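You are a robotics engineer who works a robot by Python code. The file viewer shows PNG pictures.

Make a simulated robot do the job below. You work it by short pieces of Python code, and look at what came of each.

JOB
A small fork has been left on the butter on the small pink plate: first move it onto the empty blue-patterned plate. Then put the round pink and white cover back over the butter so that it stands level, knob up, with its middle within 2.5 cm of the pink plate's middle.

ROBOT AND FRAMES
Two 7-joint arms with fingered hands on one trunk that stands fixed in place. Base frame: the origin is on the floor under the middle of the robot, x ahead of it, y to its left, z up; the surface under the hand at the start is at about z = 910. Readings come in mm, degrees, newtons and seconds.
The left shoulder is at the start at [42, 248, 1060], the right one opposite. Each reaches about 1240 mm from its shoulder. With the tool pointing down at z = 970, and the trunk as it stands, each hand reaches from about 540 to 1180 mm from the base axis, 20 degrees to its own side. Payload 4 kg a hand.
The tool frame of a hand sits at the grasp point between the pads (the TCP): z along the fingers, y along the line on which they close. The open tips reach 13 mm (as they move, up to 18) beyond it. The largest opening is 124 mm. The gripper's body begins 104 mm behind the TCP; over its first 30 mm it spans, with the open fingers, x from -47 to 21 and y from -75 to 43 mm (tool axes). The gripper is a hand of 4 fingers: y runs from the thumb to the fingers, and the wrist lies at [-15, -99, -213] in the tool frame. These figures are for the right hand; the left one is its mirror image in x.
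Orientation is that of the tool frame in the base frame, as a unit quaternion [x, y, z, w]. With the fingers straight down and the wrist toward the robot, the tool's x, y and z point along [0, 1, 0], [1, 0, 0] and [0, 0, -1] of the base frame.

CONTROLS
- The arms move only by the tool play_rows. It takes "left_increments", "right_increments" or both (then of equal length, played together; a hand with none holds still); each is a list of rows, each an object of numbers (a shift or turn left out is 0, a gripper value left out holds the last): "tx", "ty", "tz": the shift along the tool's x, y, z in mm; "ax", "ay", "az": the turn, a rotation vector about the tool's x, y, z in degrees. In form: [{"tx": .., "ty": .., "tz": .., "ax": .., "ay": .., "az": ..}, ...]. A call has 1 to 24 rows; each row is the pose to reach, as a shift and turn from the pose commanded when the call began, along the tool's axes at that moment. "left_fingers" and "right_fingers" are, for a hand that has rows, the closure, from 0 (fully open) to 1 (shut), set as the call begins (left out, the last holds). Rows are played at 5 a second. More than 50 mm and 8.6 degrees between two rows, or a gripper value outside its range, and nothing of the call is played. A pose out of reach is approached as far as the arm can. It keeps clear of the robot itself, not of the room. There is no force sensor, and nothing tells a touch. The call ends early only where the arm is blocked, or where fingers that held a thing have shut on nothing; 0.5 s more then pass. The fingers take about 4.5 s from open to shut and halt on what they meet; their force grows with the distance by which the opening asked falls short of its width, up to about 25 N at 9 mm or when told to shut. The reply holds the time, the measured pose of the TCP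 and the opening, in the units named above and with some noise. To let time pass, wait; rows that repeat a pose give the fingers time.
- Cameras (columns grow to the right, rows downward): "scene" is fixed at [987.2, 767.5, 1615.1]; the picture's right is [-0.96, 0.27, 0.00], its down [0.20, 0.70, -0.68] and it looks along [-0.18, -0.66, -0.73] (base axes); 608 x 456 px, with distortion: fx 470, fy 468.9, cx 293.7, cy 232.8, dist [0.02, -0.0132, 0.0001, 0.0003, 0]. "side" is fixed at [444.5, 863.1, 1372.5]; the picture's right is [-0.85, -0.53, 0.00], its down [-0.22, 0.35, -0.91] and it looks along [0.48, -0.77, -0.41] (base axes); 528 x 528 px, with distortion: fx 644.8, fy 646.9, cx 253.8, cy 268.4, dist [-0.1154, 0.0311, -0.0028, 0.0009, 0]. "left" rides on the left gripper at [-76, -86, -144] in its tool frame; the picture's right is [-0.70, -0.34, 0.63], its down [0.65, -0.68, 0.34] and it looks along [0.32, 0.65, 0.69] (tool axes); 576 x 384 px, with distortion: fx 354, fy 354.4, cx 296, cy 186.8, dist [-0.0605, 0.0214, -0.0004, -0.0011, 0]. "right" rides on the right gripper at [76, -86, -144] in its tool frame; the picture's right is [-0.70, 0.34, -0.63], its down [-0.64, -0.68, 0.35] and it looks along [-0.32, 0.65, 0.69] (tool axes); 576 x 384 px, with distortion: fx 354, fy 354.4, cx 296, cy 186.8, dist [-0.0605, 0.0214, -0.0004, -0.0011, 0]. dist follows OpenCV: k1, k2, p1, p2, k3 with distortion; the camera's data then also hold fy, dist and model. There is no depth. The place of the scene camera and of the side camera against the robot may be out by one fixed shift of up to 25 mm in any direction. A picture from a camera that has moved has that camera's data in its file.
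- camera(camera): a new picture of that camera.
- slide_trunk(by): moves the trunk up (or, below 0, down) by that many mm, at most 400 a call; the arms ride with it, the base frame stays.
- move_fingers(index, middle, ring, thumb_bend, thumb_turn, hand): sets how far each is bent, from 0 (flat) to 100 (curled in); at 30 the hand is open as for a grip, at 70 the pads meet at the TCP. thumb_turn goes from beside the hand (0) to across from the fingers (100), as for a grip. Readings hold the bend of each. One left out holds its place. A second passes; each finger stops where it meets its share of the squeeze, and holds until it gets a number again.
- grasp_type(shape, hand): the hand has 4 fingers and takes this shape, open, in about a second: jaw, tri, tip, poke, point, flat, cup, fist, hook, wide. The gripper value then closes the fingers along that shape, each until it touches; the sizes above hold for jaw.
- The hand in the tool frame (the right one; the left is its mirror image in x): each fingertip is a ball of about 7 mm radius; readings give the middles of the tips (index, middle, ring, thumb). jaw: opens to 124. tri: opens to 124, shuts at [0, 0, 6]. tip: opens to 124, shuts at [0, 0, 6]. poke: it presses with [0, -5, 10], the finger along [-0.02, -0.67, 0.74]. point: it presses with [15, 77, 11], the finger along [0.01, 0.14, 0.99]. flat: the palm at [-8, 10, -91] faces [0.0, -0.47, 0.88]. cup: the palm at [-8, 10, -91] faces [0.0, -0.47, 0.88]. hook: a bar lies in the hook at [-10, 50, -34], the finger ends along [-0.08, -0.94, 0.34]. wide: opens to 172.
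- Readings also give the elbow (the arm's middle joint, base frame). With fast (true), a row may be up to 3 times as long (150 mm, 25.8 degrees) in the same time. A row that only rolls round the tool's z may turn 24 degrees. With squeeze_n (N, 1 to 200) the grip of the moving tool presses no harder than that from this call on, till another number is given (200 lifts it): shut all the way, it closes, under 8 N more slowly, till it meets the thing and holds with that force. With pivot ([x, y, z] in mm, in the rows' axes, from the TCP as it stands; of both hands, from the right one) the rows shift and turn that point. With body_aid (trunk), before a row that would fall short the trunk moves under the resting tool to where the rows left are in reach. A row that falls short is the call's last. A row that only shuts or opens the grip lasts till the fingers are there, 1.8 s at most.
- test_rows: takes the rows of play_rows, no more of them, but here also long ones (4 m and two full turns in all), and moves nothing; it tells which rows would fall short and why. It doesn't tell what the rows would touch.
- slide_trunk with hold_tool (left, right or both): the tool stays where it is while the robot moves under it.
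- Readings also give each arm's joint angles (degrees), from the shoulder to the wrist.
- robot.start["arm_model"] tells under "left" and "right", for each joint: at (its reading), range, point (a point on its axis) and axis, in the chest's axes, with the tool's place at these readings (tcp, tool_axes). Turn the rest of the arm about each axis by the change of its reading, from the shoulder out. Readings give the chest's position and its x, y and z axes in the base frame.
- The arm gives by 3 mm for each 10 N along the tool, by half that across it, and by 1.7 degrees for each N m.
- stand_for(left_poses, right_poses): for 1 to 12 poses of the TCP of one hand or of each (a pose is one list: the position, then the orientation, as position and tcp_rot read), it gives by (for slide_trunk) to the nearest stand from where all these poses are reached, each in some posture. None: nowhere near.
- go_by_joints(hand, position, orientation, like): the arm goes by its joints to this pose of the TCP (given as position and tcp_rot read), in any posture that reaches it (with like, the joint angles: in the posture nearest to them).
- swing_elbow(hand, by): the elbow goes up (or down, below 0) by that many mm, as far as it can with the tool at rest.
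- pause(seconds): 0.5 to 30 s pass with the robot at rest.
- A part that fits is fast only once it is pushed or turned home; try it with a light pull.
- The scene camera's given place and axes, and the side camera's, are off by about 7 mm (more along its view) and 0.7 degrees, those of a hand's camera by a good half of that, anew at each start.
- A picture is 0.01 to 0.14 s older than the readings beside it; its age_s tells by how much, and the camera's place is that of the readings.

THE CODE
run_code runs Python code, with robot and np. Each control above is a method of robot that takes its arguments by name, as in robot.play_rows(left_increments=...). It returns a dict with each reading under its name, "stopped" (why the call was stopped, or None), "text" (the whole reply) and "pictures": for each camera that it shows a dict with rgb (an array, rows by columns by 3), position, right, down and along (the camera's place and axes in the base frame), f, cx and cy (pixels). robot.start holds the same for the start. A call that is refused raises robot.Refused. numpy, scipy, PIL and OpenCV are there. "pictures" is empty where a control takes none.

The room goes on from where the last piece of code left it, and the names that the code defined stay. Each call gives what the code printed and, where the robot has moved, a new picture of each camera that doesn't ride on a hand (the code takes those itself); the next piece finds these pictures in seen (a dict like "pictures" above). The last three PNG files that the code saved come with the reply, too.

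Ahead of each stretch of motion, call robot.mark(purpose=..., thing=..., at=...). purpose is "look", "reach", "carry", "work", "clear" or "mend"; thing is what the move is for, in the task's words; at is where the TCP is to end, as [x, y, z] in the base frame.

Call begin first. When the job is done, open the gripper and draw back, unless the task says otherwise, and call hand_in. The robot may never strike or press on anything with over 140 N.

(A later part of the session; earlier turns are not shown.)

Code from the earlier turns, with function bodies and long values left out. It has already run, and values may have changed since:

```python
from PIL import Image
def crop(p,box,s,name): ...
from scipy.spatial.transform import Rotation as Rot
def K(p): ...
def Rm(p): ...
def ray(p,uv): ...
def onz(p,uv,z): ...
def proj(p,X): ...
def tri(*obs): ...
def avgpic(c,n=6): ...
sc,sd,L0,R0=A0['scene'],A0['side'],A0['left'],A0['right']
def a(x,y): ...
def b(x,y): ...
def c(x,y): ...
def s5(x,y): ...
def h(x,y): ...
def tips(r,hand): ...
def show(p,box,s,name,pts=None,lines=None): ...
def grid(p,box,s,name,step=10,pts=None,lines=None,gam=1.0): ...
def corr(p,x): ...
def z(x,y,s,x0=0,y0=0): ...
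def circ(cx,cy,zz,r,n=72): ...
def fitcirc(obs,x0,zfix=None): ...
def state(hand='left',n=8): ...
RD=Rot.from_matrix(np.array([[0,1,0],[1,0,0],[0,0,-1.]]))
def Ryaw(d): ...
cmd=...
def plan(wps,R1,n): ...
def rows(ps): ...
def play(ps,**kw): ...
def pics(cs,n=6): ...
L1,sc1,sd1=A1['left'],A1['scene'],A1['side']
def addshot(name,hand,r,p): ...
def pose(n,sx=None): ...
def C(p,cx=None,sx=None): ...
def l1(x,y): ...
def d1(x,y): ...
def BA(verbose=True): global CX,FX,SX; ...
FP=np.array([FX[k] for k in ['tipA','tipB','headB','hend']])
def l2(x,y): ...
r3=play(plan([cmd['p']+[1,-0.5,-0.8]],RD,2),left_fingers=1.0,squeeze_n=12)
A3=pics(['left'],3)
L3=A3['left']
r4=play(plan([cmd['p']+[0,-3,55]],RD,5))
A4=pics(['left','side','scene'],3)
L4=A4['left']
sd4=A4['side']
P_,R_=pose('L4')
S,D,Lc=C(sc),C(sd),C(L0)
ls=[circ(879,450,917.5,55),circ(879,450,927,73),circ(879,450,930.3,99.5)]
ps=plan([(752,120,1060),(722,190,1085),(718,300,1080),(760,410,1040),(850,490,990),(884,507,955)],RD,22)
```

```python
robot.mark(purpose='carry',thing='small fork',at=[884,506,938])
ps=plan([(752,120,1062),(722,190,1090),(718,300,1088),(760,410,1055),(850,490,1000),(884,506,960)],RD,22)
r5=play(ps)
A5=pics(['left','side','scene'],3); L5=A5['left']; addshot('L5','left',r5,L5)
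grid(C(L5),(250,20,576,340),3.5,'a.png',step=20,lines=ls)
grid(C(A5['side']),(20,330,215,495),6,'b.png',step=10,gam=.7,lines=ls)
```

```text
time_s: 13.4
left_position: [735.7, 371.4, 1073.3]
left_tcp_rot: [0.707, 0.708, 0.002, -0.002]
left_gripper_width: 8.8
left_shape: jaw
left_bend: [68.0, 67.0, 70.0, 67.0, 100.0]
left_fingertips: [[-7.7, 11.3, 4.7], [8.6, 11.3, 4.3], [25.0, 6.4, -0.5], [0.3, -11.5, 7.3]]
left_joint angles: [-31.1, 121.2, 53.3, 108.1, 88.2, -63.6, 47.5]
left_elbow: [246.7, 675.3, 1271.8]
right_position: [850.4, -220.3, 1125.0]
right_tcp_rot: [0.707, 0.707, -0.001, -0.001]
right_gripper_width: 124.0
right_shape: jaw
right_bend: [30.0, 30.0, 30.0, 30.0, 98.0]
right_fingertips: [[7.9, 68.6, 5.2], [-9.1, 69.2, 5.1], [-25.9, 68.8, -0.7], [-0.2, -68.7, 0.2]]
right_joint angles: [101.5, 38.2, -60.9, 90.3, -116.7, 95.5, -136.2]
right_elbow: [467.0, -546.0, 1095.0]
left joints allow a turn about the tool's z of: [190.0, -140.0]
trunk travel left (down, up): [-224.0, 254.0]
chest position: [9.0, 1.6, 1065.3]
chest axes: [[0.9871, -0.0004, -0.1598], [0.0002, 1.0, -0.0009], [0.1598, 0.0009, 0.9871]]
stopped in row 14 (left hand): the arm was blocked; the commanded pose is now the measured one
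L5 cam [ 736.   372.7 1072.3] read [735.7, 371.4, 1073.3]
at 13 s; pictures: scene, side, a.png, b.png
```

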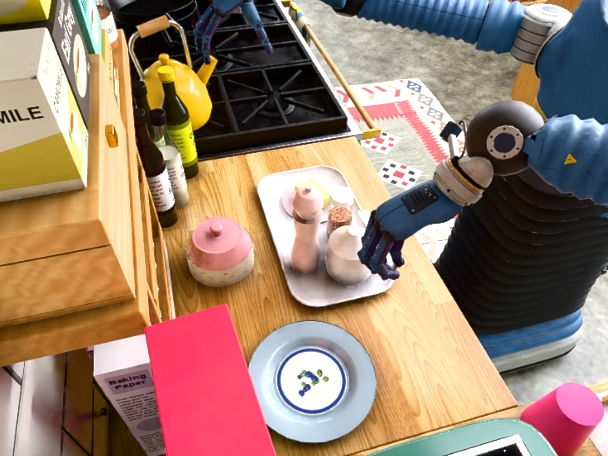

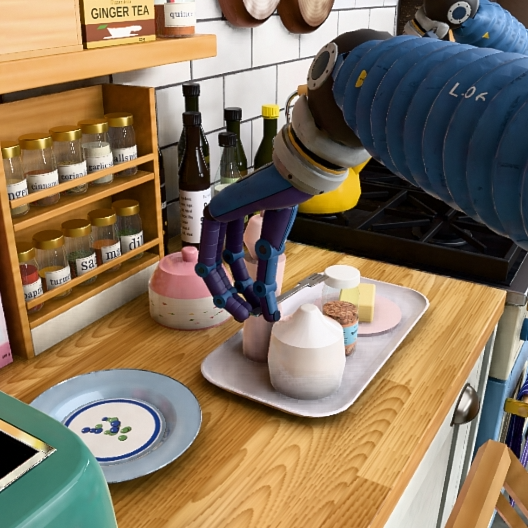

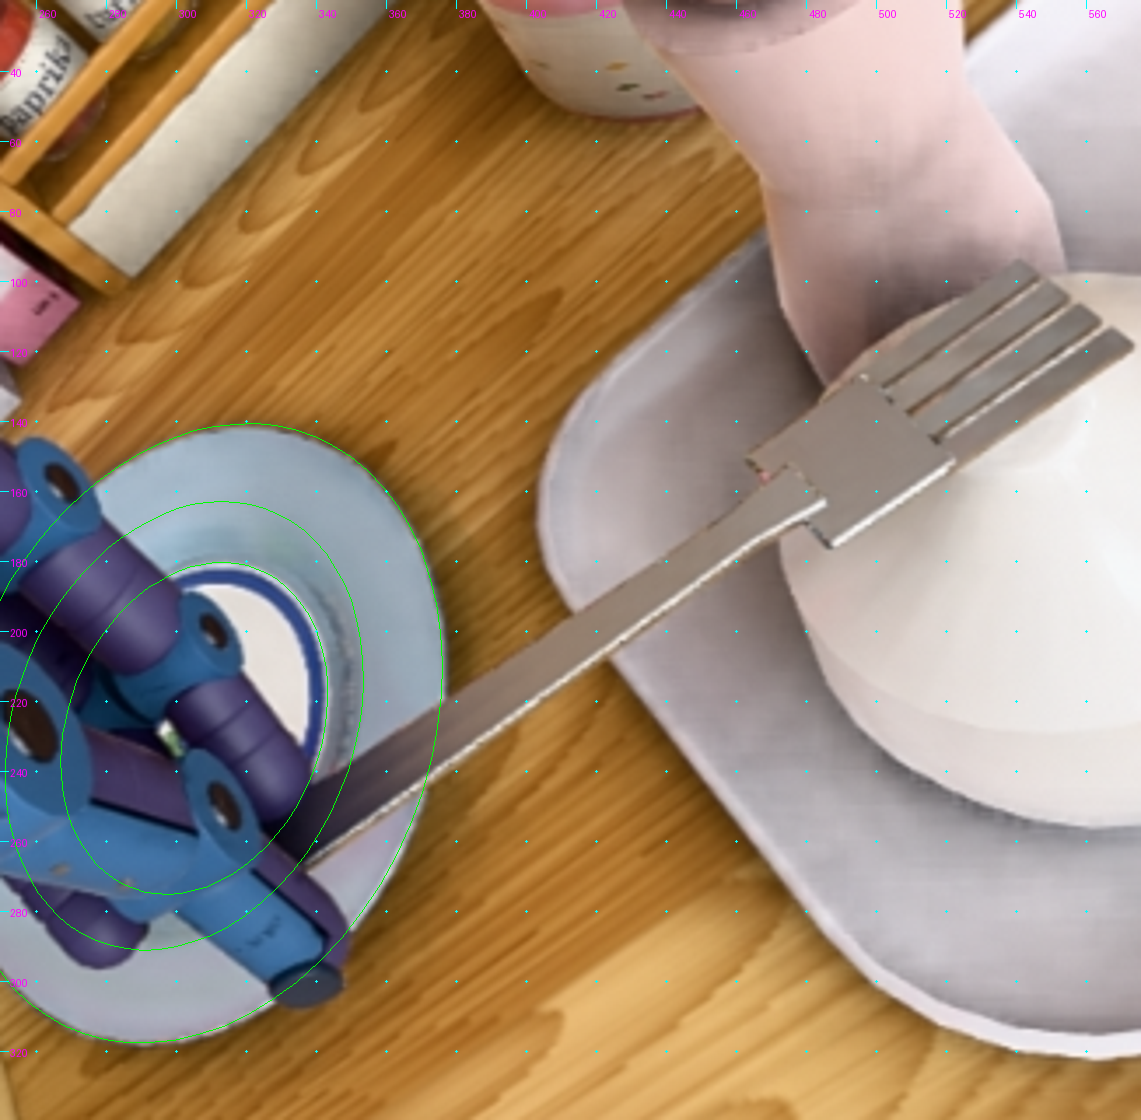

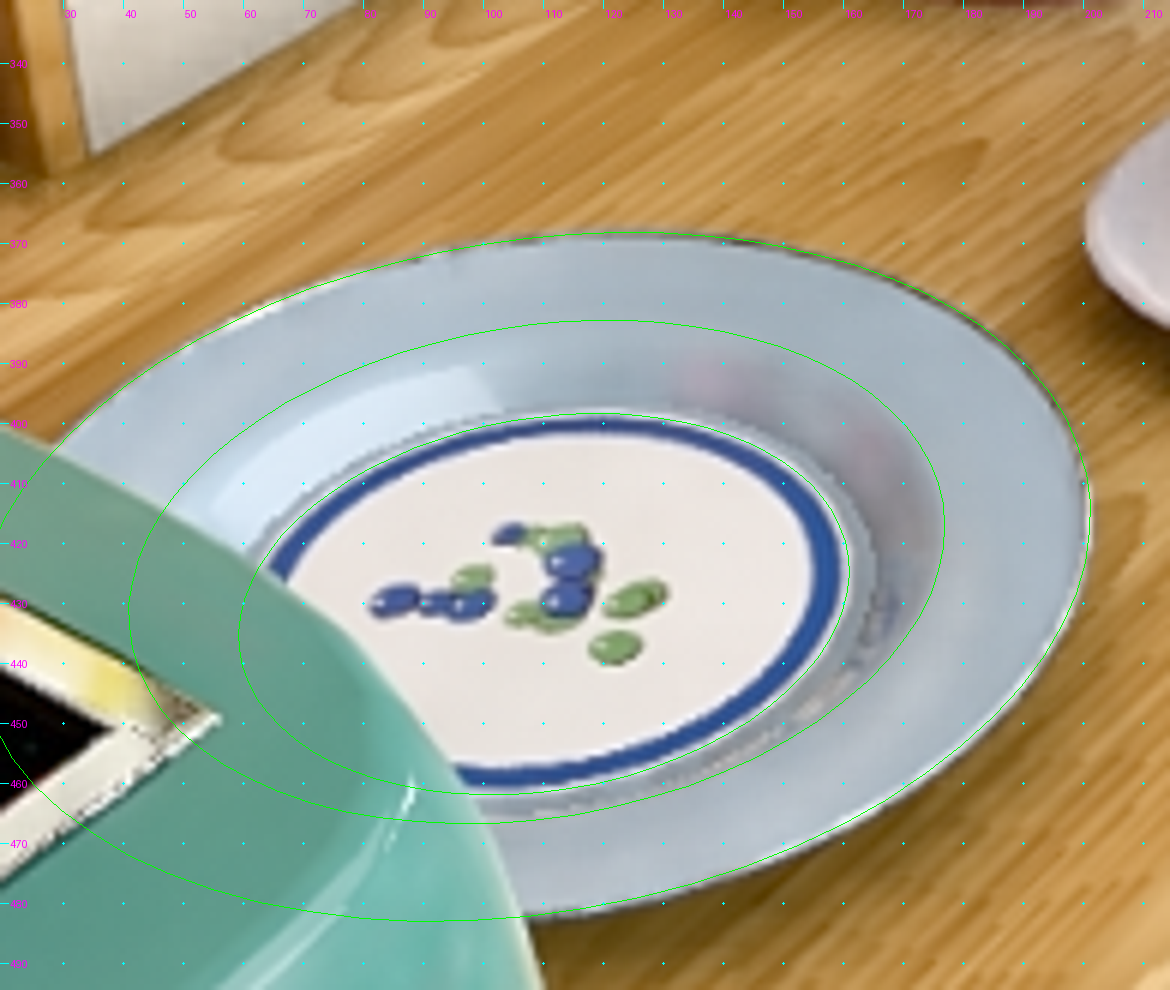

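```python
def strip(ps_,box,s,name):
    ims=[Image.fromarray(np.asarray(p['rgb']).clip(0,255).astype('uint8')).crop(box) for p in ps_]
    ims=[i.resize((int(i.width*s),int(i.height*s)),Image.BICUBIC) for i in ims]
    W=Image.new('RGB',(sum(i.width+6 for i in ims),ims[0].height));x=0
    for i in ims: W.paste(i,(x,0));x+=i.width+6
    W.save(name)
N=pics(['side','scene','left','right'],4)
strip([sd,sd1,sd4,A5['side'],N['side']],(440,280,528,528),3.3,'a.png')
strip([sc,A4['scene'],N['scene']],(470,250,608,456),3.3,'b.png')
strip([N['left'],N['right']],(0,0,576,384),1.3,'c.png')
print(np.array([p for p,_ in ps]).round()[10:16])
for zz in (700,800,900,1000,1100): print(zz,onz(D,(492,441),zz).round(),onz(S,(590,385),zz).round(),onz(S,(603,445),zz).round())
```

```text
[[ 723.  332. 1084.]
 [ 735.  365. 1074.]
 [ 751.  396. 1061.]
 [ 768.  421. 1050.]
 [ 789.  444. 1038.]
 [ 811.  463. 1026.]]
700 [549. -33. 700.] [300. 510. 700.] [356. 616. 700.]
800 [535. 100. 800.] [376. 538. 800.] [426. 632. 800.]
900 [520. 233. 900.] [452. 565. 900.] [496. 648. 900.]
1000 [ 505.  366. 1000.] [ 528.  593. 1000.] [ 566.  664. 1000.]
1100 [ 490.  499. 1100.] [ 605.  620. 1100.] [ 636.  680. 1100.]
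at 13 s; pictures: a.png, b.png, c.png
```

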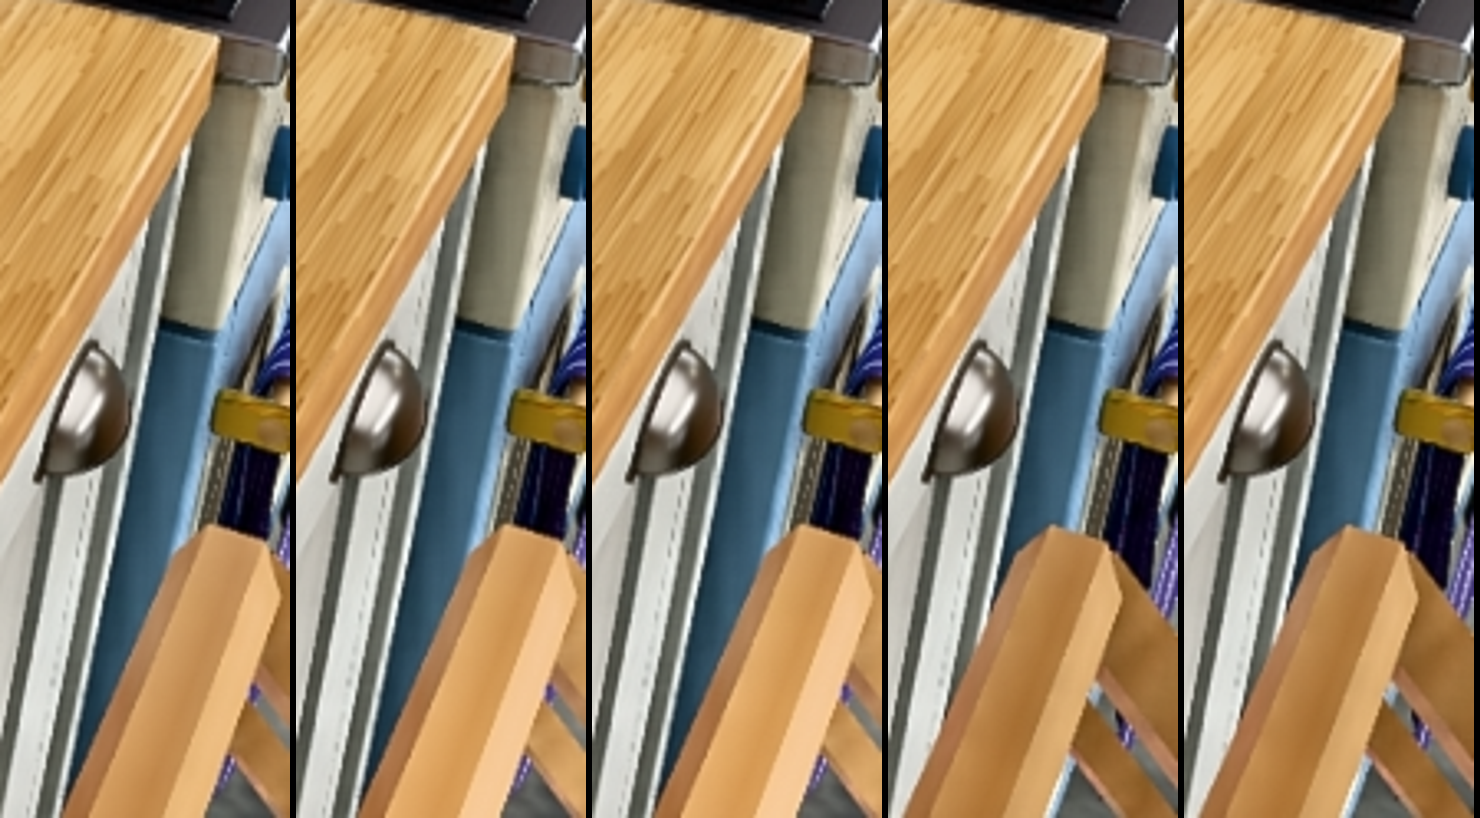

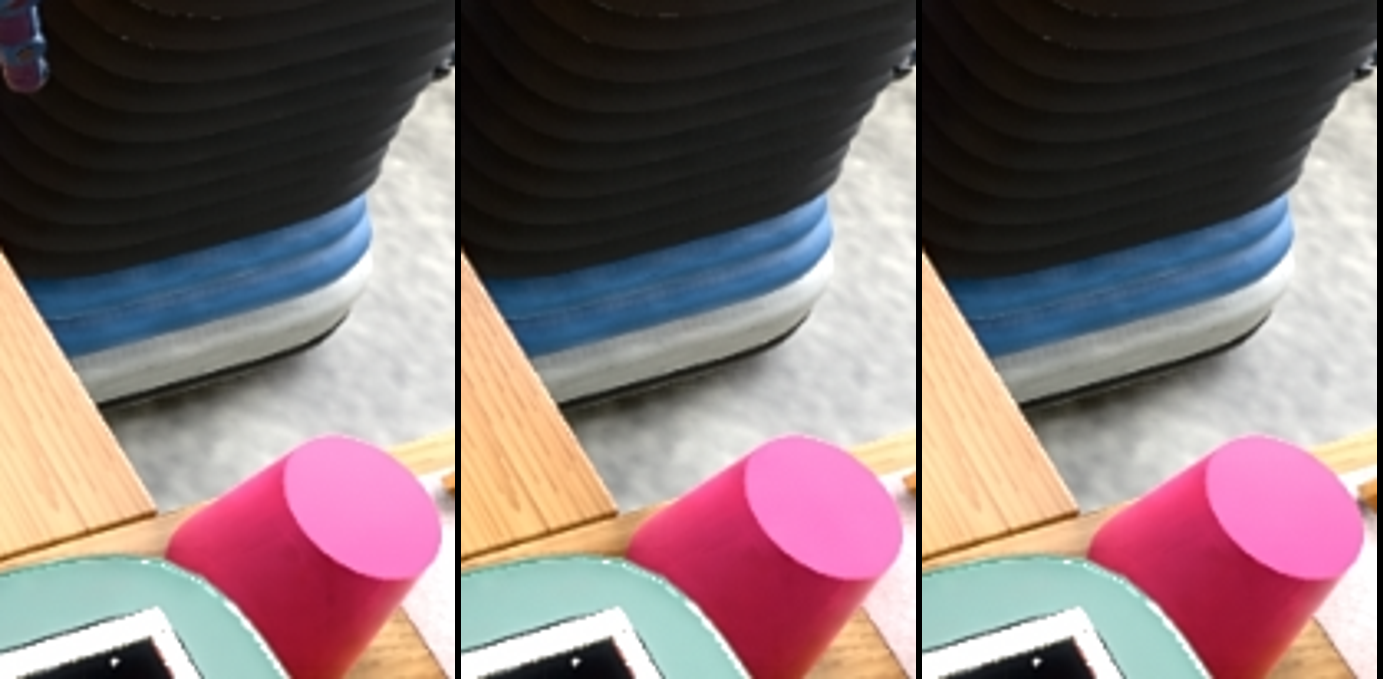

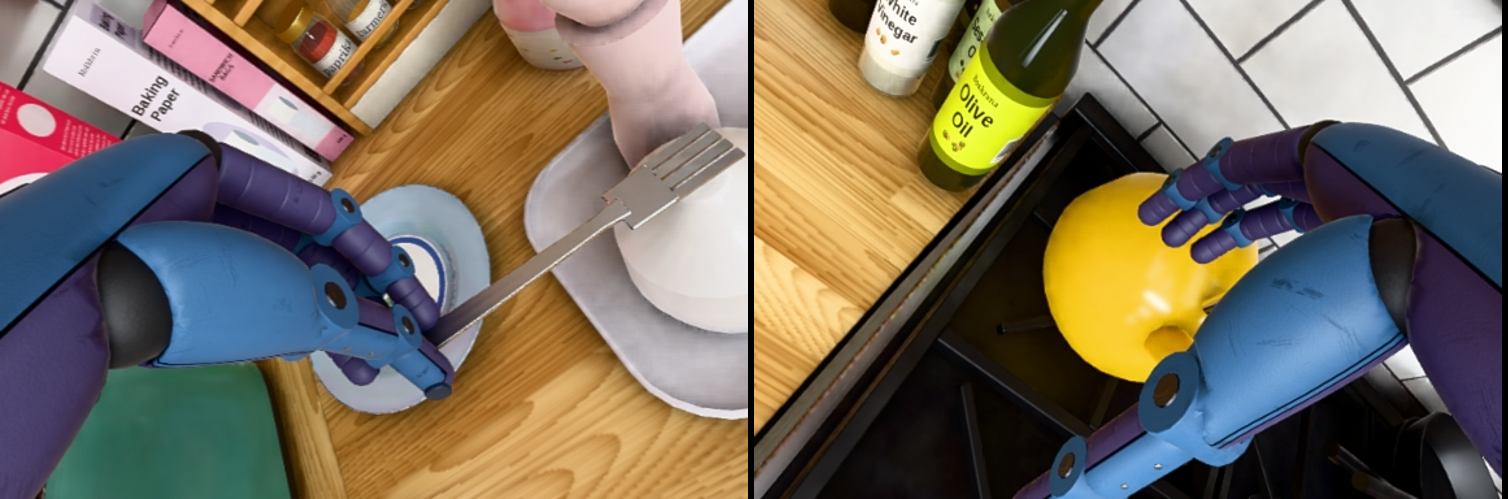

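```python
AM=robot.start['arm_model']
CH=np.array([9.2,0,1064.5]); CR=np.array([[0.9871,0,-0.16],[0,1,0],[0.16,0,0.9871]]).T
def fk(hand,q):
    m=AM[hand]; R=np.eye(3); t=np.zeros(3); pts=[];axs=[]
    for i in range(7):
        p=np.array(m['point'][i]);ax=np.array(m['axis'][i]);ax=ax/np.linalg.norm(ax)
        pts.append(CH+CR@(R@p+t));axs.append(CR@R@ax)
        Ri=Rot.from_rotvec(ax*np.radians(q[i]-m['at'][i])).as_matrix()
        t=t+R@(p-Ri@p);R=R@Ri
    return CH+CR@(R@np.array(m['tcp'])+t),Rot.from_matrix(CR@R@np.array(m['tool_axes']).T),np.array(pts),np.array(axs)
def simik(hand,q,ps,sub=6):
    q=np.array(q,float); rg=np.array(AM[hand]['range']); out=[]
    for p,R in ps:
        for k in range(sub+4):
            P_,R_,pts,axs=fk(hand,q)
            e=np.r_[(p-P_)/1000,(R*R_.inv()).as_rotvec()]/max(sub-k,1)
            J=np.vstack([np.cross(axs,(P_-pts)/1000).T,axs.T]); w=np.ones(7)
            for _ in range(3):
                dq=np.degrees(w*(np.linalg.pinv(J*w,1e-3)@e)); bad=((q+dq>rg[:,1]-3)&(dq>0))|((q+dq<rg[:,0]+3)&(dq<0))
                if not bad.any(): break
                w[bad]=0
            q=q+dq
        out.append(q.copy())
    return out
P_,R_,pts,_=fk('left',r5['left_joint angles']); print(P_.round(),R_.as_quat().round(3),pts.round())
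qs=simik('left',r4['left_joint angles'],ps)
for i in (11,12,13,16,21): print(i,qs[i].round(),fk('left',qs[i])[2][3:6].round().tolist())
print('foot',onz(S,(604,397),905).round(),onz(S,(603,399),905).round())
for zz in (1140,1160,1180,1200): print(onz(D,(505,440),zz).round(),onz(D,(491,440),zz).round())
```

```text
[ 731.  370. 1080.] [0.707 0.707 0.004 0.   ] [[  43.  161. 1061.]
 [  43.  247. 1061.]
 [  95.  380. 1123.]
 [ 249.  676. 1273.]
 [ 386.  600. 1290.]
 [ 631.  384. 1293.]
 [ 665.  384. 1249.]]
11 [-35. 121.  57. 108.  87. -65.  48.] [[259.0, 678.0, 1259.0], [395.0, 600.0, 1278.0], [636.0, 380.0, 1287.0]]
12 [-36. 120.  57. 105.  87. -63.  44.] [[257.0, 684.0, 1247.0], [398.0, 615.0, 1265.0], [652.0, 411.0, 1274.0]]
13 [-37. 119.  56. 102.  87. -62.  41.] [[259.0, 687.0, 1239.0], [403.0, 626.0, 1255.0], [669.0, 436.0, 1263.0]]
16 [-43. 121.  56.  92.  90. -56.  33.] [[287.0, 677.0, 1225.0], [440.0, 639.0, 1234.0], [732.0, 493.0, 1227.0]]
21 [-50. 124.  56.  83.  92. -51.  27.] [[325.0, 660.0, 1207.0], [481.0, 637.0, 1204.0], [785.0, 521.0, 1173.0]]
foot [448. 589. 905.] [452. 591. 905.]
[ 478.  548. 1140.] [ 485.  552. 1140.]
[ 475.  575. 1160.] [ 481.  578. 1160.]
[ 473.  602. 1180.] [ 478.  605. 1180.]
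[ 471.  629. 1200.] [ 475.  632. 1200.]
at 13 s; pictures: none, as the robot has not moved
```

```python
def swing(hand,q,by):
    q=np.array(q,float);P0,R0_,pts,_=fk(hand,q);z0=pts[3][2];rg=np.array(AM[hand]['range'])
    for _ in range(300):
        P_,R_,pts,axs=fk(hand,q)
        if abs(pts[3][2]-z0)>=abs(by):break
        J=np.vstack([np.cross(axs,(P_-pts)/1000).T,axs.T]);n=np.linalg.svd(J)[2][-1]
        if (fk(hand,q+n)[2][3][2]-pts[3][2])*by<0:n=-n
        q2=simik(hand,q+n,[(P0,R0_)],1)[0]
        if (q2>rg[:,1]-3).any() or (q2<rg[:,0]+3).any():break
        q=q2
    return q
for by in (100,140,170):
    q=swing('left',r5['left_joint angles'],by); print('by',by,q.round(),fk('left',q)[2][3:6].round().tolist())
    for yaw in (0,30,50,70):
        R=Ryaw(yaw);T_=np.array([879,450,960])+R.apply([57,5,0])
        pp=plan([(0.45*cmd['p']+0.55*T_)*[1,1,0]+[0,8,1045]],R,12) if False else plan([(0.45*cmd['p']+0.55*T_)*[1,1,0]+[0,8,1045],T_],R,12)
        qs=simik('left',q,pp)
        print('  yaw',yaw,qs[-1].round(),'mid',fk('left',qs[5])[2][3:5].round().tolist(),'end',fk('left',qs[-1])[2][3:6].round().tolist())
```

```text
by 100 [-16. 132.  30. 108.  98. -49.  46.] [[222.0, 624.0, 1373.0], [366.0, 562.0, 1362.0], [631.0, 384.0, 1293.0]]
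  yaw 0 [-38. 132.  34.  83. 105. -40.  25.] mid [[271.0, 628.0, 1333.0], [425.0, 595.0, 1322.0]] end [[327.0, 622.0, 1284.0], [483.0, 610.0, 1261.0], [785.0, 522.0, 1173.0]]
  yaw 30 [-31. 139.  22.  90.  91. -46.  70.] mid [[265.0, 607.0, 1366.0], [417.0, 570.0, 1345.0]] end [[327.0, 579.0, 1346.0], [478.0, 559.0, 1305.0], [762.0, 465.0, 1173.0]]
  yaw 50 [-30. 144.  20.  92.  91. -56.  91.] mid [[267.0, 587.0, 1386.0], [418.0, 549.0, 1359.0]] end [[340.0, 542.0, 1370.0], [489.0, 519.0, 1323.0], [763.0, 424.0, 1173.0]]
  yaw 70 [-34. 144.  27.  90.  92. -72. 108.] mid [[275.0, 563.0, 1404.0], [424.0, 524.0, 1371.0]] end [[360.0, 539.0, 1354.0], [508.0, 505.0, 1310.0], [779.0, 386.0, 1173.0]]
by 140 [-12. 137.  22. 108. 104. -42.  45.] [[213.0, 589.0, 1415.0], [360.0, 538.0, 1391.0], [631.0, 384.0, 1293.0]]
  yaw 0 [-36. 134.  28.  83. 111. -36.  23.] mid [[269.0, 605.0, 1364.0], [424.0, 579.0, 1345.0]] end [[330.0, 606.0, 1307.0], [485.0, 598.0, 1277.0], [785.0, 522.0, 1173.0]]
  yaw 30 [-29. 144.  15.  90.  97. -41.  70.] mid [[264.0, 569.0, 1406.0], [416.0, 543.0, 1374.0]] end [[332.0, 544.0, 1376.0], [482.0, 534.0, 1327.0], [762.0, 465.0, 1173.0]]
  yaw 50 [-30. 144.  20.  92.  91. -56.  91.] mid [[266.0, 544.0, 1426.0], [417.0, 518.0, 1388.0]] end [[341.0, 542.0, 1371.0], [489.0, 519.0, 1323.0], [763.0, 424.0, 1173.0]]
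  yaw 70 [-34. 144.  26.  90.  92. -72. 108.] mid [[274.0, 543.0, 1422.0], [424.0, 509.0, 1385.0]] end [[360.0, 539.0, 1354.0], [508.0, 505.0, 1311.0], [779.0, 386.0, 1173.0]]
by 170 [-10. 142.  16. 108. 110. -37.  42.] [[209.0, 558.0, 1445.0], [357.0, 515.0, 1413.0], [631.0, 384.0, 1293.0]]
  yaw 0 [-34. 137.  23.  83. 115. -34.  21.] mid [[269.0, 586.0, 1386.0], [424.0, 564.0, 1360.0]] end [[333.0, 592.0, 1323.0], [487.0, 587.0, 1289.0], [785.0, 522.0, 1173.0]]
  yaw 30 [-29. 144.  15.  90.  97. -41.  70.] mid [[265.0, 545.0, 1426.0], [417.0, 526.0, 1389.0]] end [[332.0, 545.0, 1376.0], [482.0, 534.0, 1327.0], [762.0, 465.0, 1173.0]]
  yaw 50 [-30. 144.  20.  92.  91. -56.  91.] mid [[266.0, 545.0, 1425.0], [417.0, 518.0, 1387.0]] end [[341.0, 542.0, 1371.0], [489.0, 519.0, 1323.0], [763.0, 424.0, 1173.0]]
  yaw 70 [-34. 144.  27.  90.  92. -72. 108.] mid [[274.0, 543.0, 1422.0], [424.0, 509.0, 1385.0]] end [[360.0, 539.0, 1353.0], [508.0, 505.0, 1310.0], [779.0, 386.0, 1173.0]]
at 13 s; pictures: none, as the robot has not moved
```

```python
robot.mark(purpose='mend',thing='small fork (elbow up, clear of the rack beside the counter)',at=[float(x) for x in cmd['p']])
r6=robot.swing_elbow(hand='left',by=120); print(r6['text'])
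RP=Ryaw(38);TP=np.array([879,450,958])+RP.apply([57,4,0]); print(TP)
ps=plan([(0.45*cmd['p']+0.55*TP)*[1,1,0]+[0,8,1045],TP],RP,12)
qs=simik('left',r6['left_joint angles'],ps)
for i in (3,6,9,11): print(qs[i].round(),fk('left',qs[i])[2][3:6].round().tolist())
print(robot.test_rows(left_increments=rows(ps+[(TP-[0,0,22],RP)]))['text'])
```

```text
time_s: 15.0
left_position: [736.0, 371.8, 1072.8]
left_tcp_rot: [0.707, 0.708, 0.002, -0.002]
left_gripper_width: 8.4
left_shape: jaw
left_bend: [68.0, 67.0, 70.0, 67.0, 100.0]
left_fingertips: [[-8.2, 9.8, 4.8], [8.6, 11.3, 4.3], [25.0, 6.4, -0.5], [0.7, -10.4, 6.9]]
left_joint angles: [-14.0, 133.9, 26.2, 108.1, 100.7, -46.0, 45.8]
left_elbow: [217.7, 612.4, 1390.3]
right_position: [850.6, -218.9, 1123.2]
right_tcp_rot: [0.707, 0.707, -0.001, -0.001]
right_gripper_width: 124.0
right_shape: jaw
right_bend: [30.0, 30.0, 30.0, 30.0, 98.0]
right_fingertips: [[7.9, 68.6, 5.2], [-9.1, 69.2, 5.1], [-25.9, 68.8, -0.7], [-0.2, -68.7, 0.2]]
right_joint angles: [101.4, 38.2, -60.9, 90.3, -116.7, 95.5, -136.2]
right_elbow: [467.0, -546.0, 1095.0]
trunk travel left (down, up): [-224.0, 254.0]
chest position: [9.3, 1.6, 1065.7]
chest axes: [[0.9871, 0.0, -0.1598], [-0.0001, 1.0, -0.0009], [0.1598, 0.0009, 0.9871]]
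[847.05933892 497.37925886 958.        ]
[-17. 136.  23. 102.  99. -46.  52.] [[242.0, 597.0, 1392.0], [392.0, 554.0, 1369.0], [672.0, 416.0, 1275.0]]
[-22. 140.  20.  96.  96. -47.  64.] [[278.0, 574.0, 1391.0], [430.0, 546.0, 1359.0], [715.0, 438.0, 1243.0]]
[-27. 143.  18.  92.  94. -47.  76.] [[319.0, 552.0, 1380.0], [469.0, 534.0, 1335.0], [749.0, 447.0, 1191.0]]
[-29. 144.  17.  91.  93. -47.  80.] [[334.0, 545.0, 1374.0], [483.0, 528.0, 1325.0], [760.0, 448.0, 1171.0]]
every row is in reach
left fingertips at the last pose, as now bent (base frame): [[860.0, 496.0, 931.0], [851.0, 511.0, 931.0], [837.0, 520.0, 936.0], [838.0, 490.0, 929.0]]
at 15 s; pictures: scene, side
```

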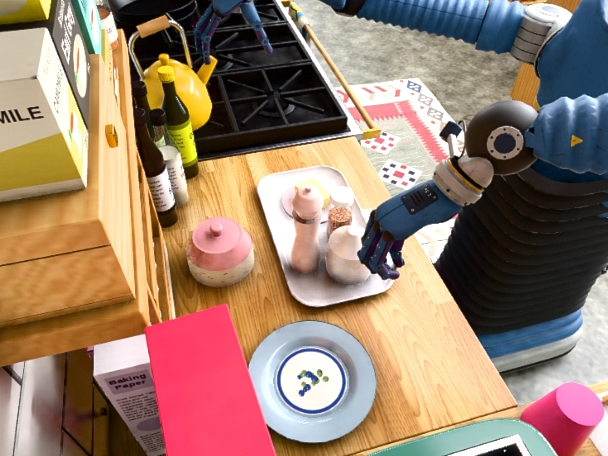

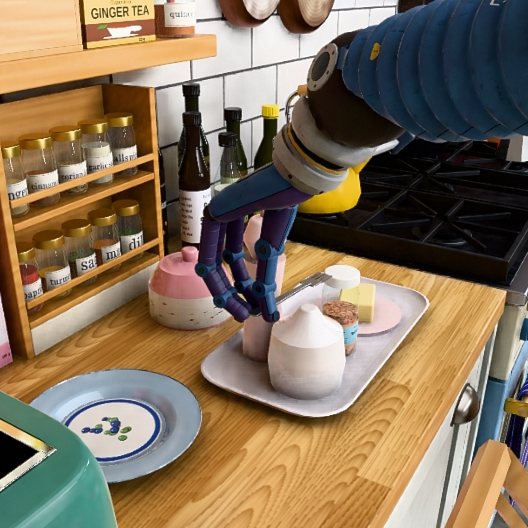

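```python
robot.mark(purpose='carry',thing='small fork',at=[847,497,938])
r7=play(ps)
A7=pics(['left','side','scene'],3); L7=A7['left']; addshot('L7','left',r7,L7)
grid(C(L7),(250,20,576,340),3.5,'a.png',step=20,lines=ls)
grid(C(A7['side']),(20,330,215,495),6,'b.png',step=10,gam=.7,lines=ls,pts=tips(r7,'left'))
grid(C(A7['scene']),(240,310,390,450),7,'c.png',step=10,lines=ls,pts=tips(r7,'left'))
```

```text
time_s: 18.5
left_position: [846.9, 496.9, 957.4]
left_tcp_rot: [0.439, 0.898, 0.0, 0.0]
left_gripper_width: 8.3
left_shape: jaw
left_bend: [68.0, 67.0, 70.0, 67.0, 100.0]
left_fingertips: [[-8.2, 9.8, 4.8], [8.6, 11.3, 4.3], [25.0, 6.4, -0.5], [-0.3, -11.7, 7.6]]
left_joint angles: [-34.0, 134.1, 31.5, 92.0, 83.0, -58.2, 79.3]
left_elbow: [320.5, 608.3, 1315.8]
right_position: [850.3, -218.9, 1123.6]
right_tcp_rot: [0.707, 0.707, -0.001, -0.001]
right_gripper_width: 124.0
right_shape: jaw
right_bend: [30.0, 30.0, 30.0, 30.0, 98.0]
right_fingertips: [[7.9, 68.6, 5.2], [-9.1, 69.2, 5.1], [-25.9, 68.8, -0.7], [-0.2, -68.7, 0.2]]
right_joint angles: [101.4, 38.3, -60.9, 90.4, -116.7, 95.5, -136.1]
right_elbow: [468.8, -545.7, 1097.7]
left joints allow a turn about the tool's z of: [190.0, -110.0]
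trunk travel left (down, up): [-224.0, 254.0]
chest position: [7.9, 0.7, 1064.9]
chest axes: [[0.9871, -0.0002, -0.1598], [0.0, 1.0, -0.0009], [0.1598, 0.0009, 0.9871]]
L7 cam [847.1 495.7 958.1] read [846.9, 496.9, 957.4]
at 18 s; pictures: scene, side, a.png, b.png, c.png
```

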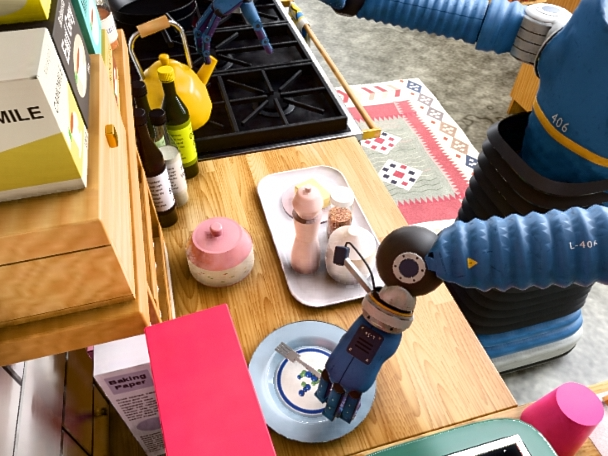

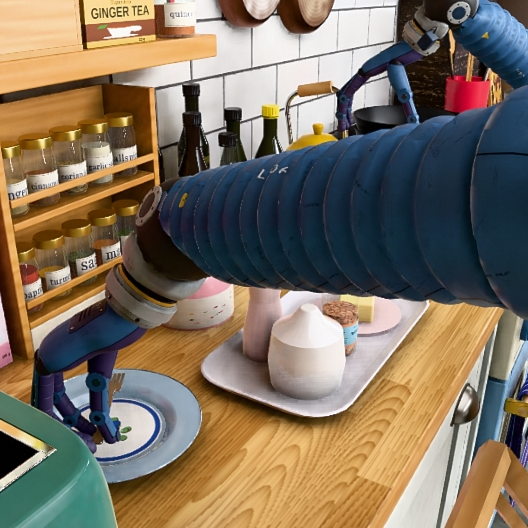

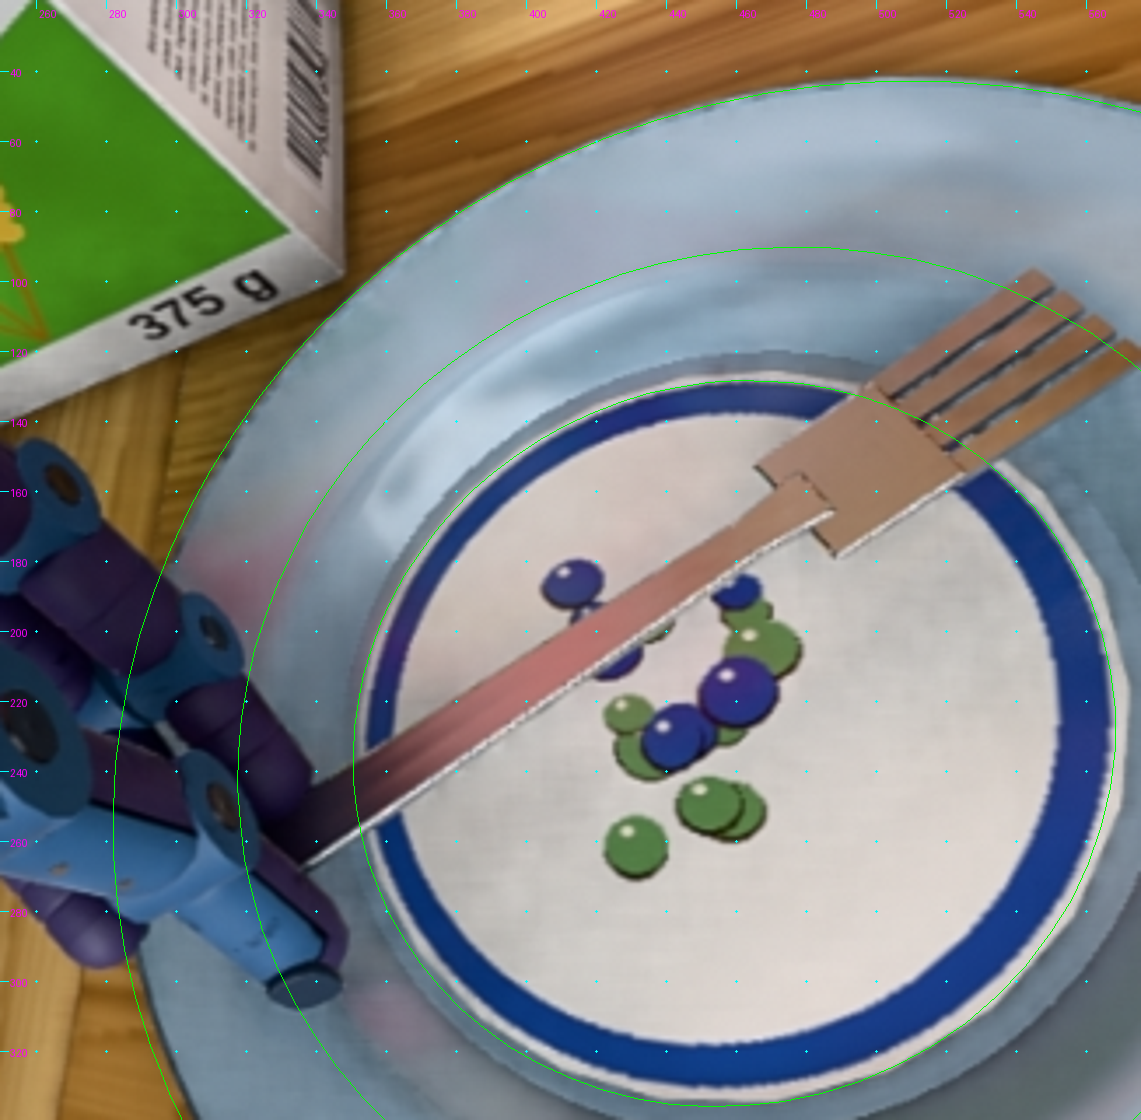

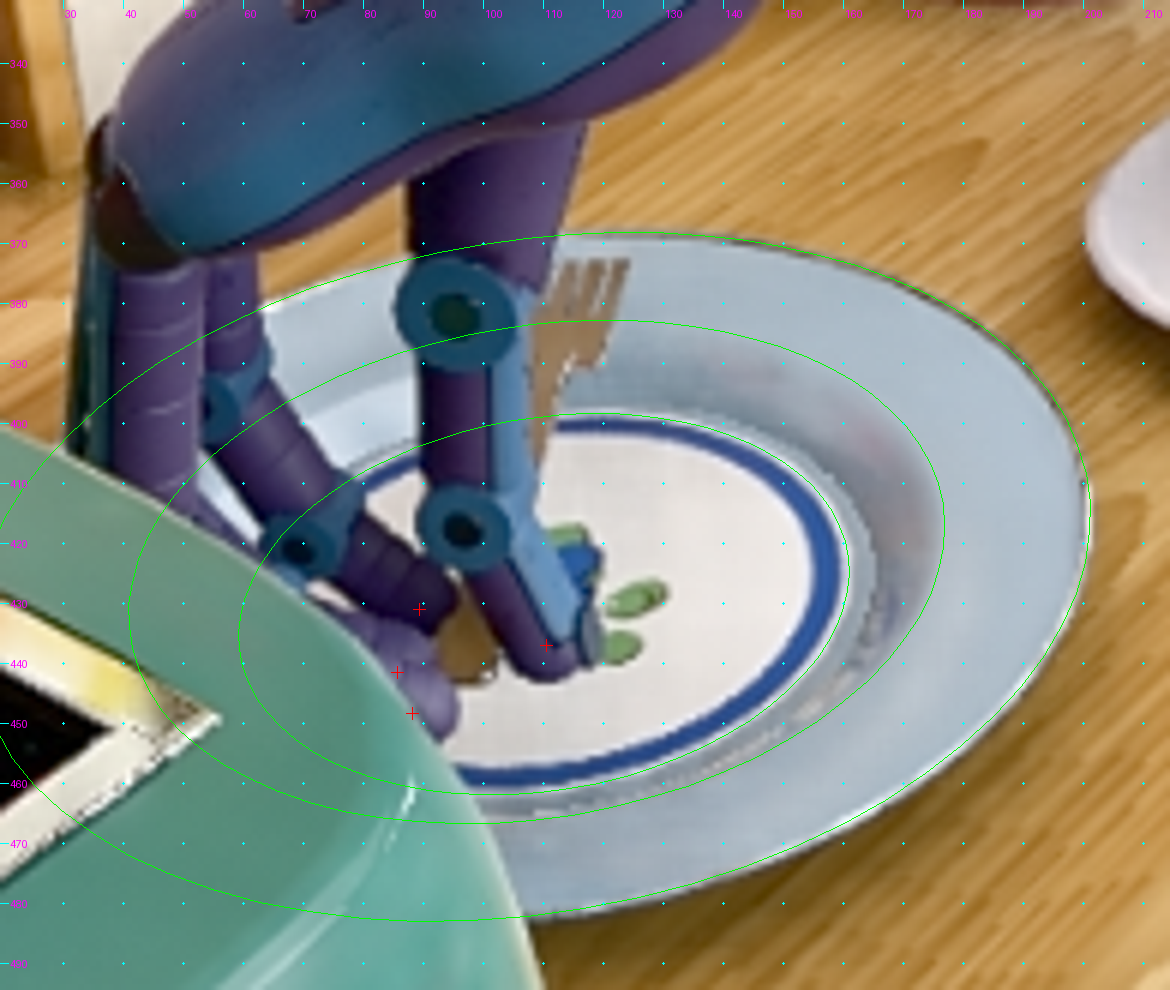

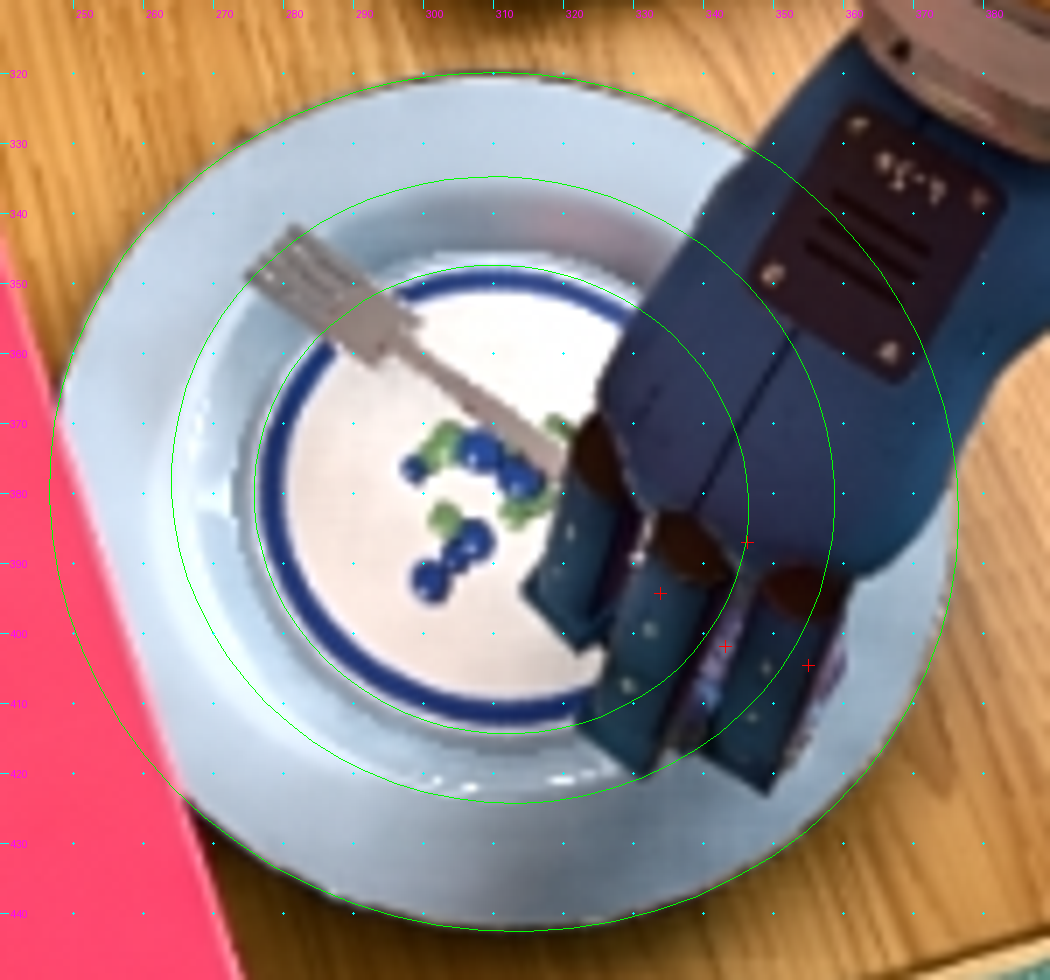

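```python
print(tri((C(A7['side']),z(628,260,6,20,330)),(C(A7['scene']),z(297,224,7,240,310))),tri((C(L7),l2(1034,267)),(C(A7['scene']),z(244,274,7,240,310))))
r8=play(plan([cmd['p']+[0,0,-19]],RP,3))
A8=pics(['left','side'],3); L8=A8['left']; addshot('L8','left',r8,L8)
grid(C(L8),(250,20,576,340),3.5,'a.png',step=20,lines=ls)
grid(C(A8['side']),(20,330,215,495),6,'b.png',step=10,gam=.7,lines=ls)
```

```text
(array([910.14478195, 389.32070301, 944.43789264]), [0.0, 0.0]) (array([925.10456509, 398.1268945 , 944.68407095]), [0.6, 0.6])
time_s: 19.5
left_position: [846.8, 495.8, 939.3]
left_tcp_rot: [0.439, 0.898, 0.0, 0.0]
left_gripper_width: 8.3
left_shape: jaw
left_bend: [68.0, 67.0, 70.0, 67.0, 100.0]
left_fingertips: [[-8.2, 9.8, 4.8], [8.6, 11.3, 4.3], [25.0, 6.4, -0.5], [-0.3, -11.7, 7.6]]
left_joint angles: [-35.1, 134.1, 31.1, 92.4, 81.8, -57.1, 80.7]
left_elbow: [322.9, 607.8, 1309.5]
right_position: [850.2, -218.9, 1123.7]
right_tcp_rot: [0.707, 0.707, -0.001, -0.001]
right_gripper_width: 124.0
right_shape: jaw
right_bend: [30.0, 30.0, 30.0, 30.0, 98.0]
right_fingertips: [[7.9, 68.6, 5.2], [-9.1, 69.2, 5.1], [-25.9, 68.8, -0.7], [-0.2, -68.7, 0.2]]
right_joint angles: [101.4, 38.3, -60.9, 90.4, -116.7, 95.5, -136.1]
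right_elbow: [468.8, -545.7, 1097.7]
left joints allow a turn about the tool's z of: [200.0, -120.0]
trunk travel left (down, up): [-224.0, 254.0]
chest position: [7.9, 0.8, 1064.9]
chest axes: [[0.9871, -0.0002, -0.1598], [0.0, 1.0, -0.0011], [0.1598, 0.001, 0.9871]]
L8 cam [848.  496.7 940.1] read [846.8, 495.8, 939.3]
at 20 s; pictures: scene, side, a.png, b.png
```

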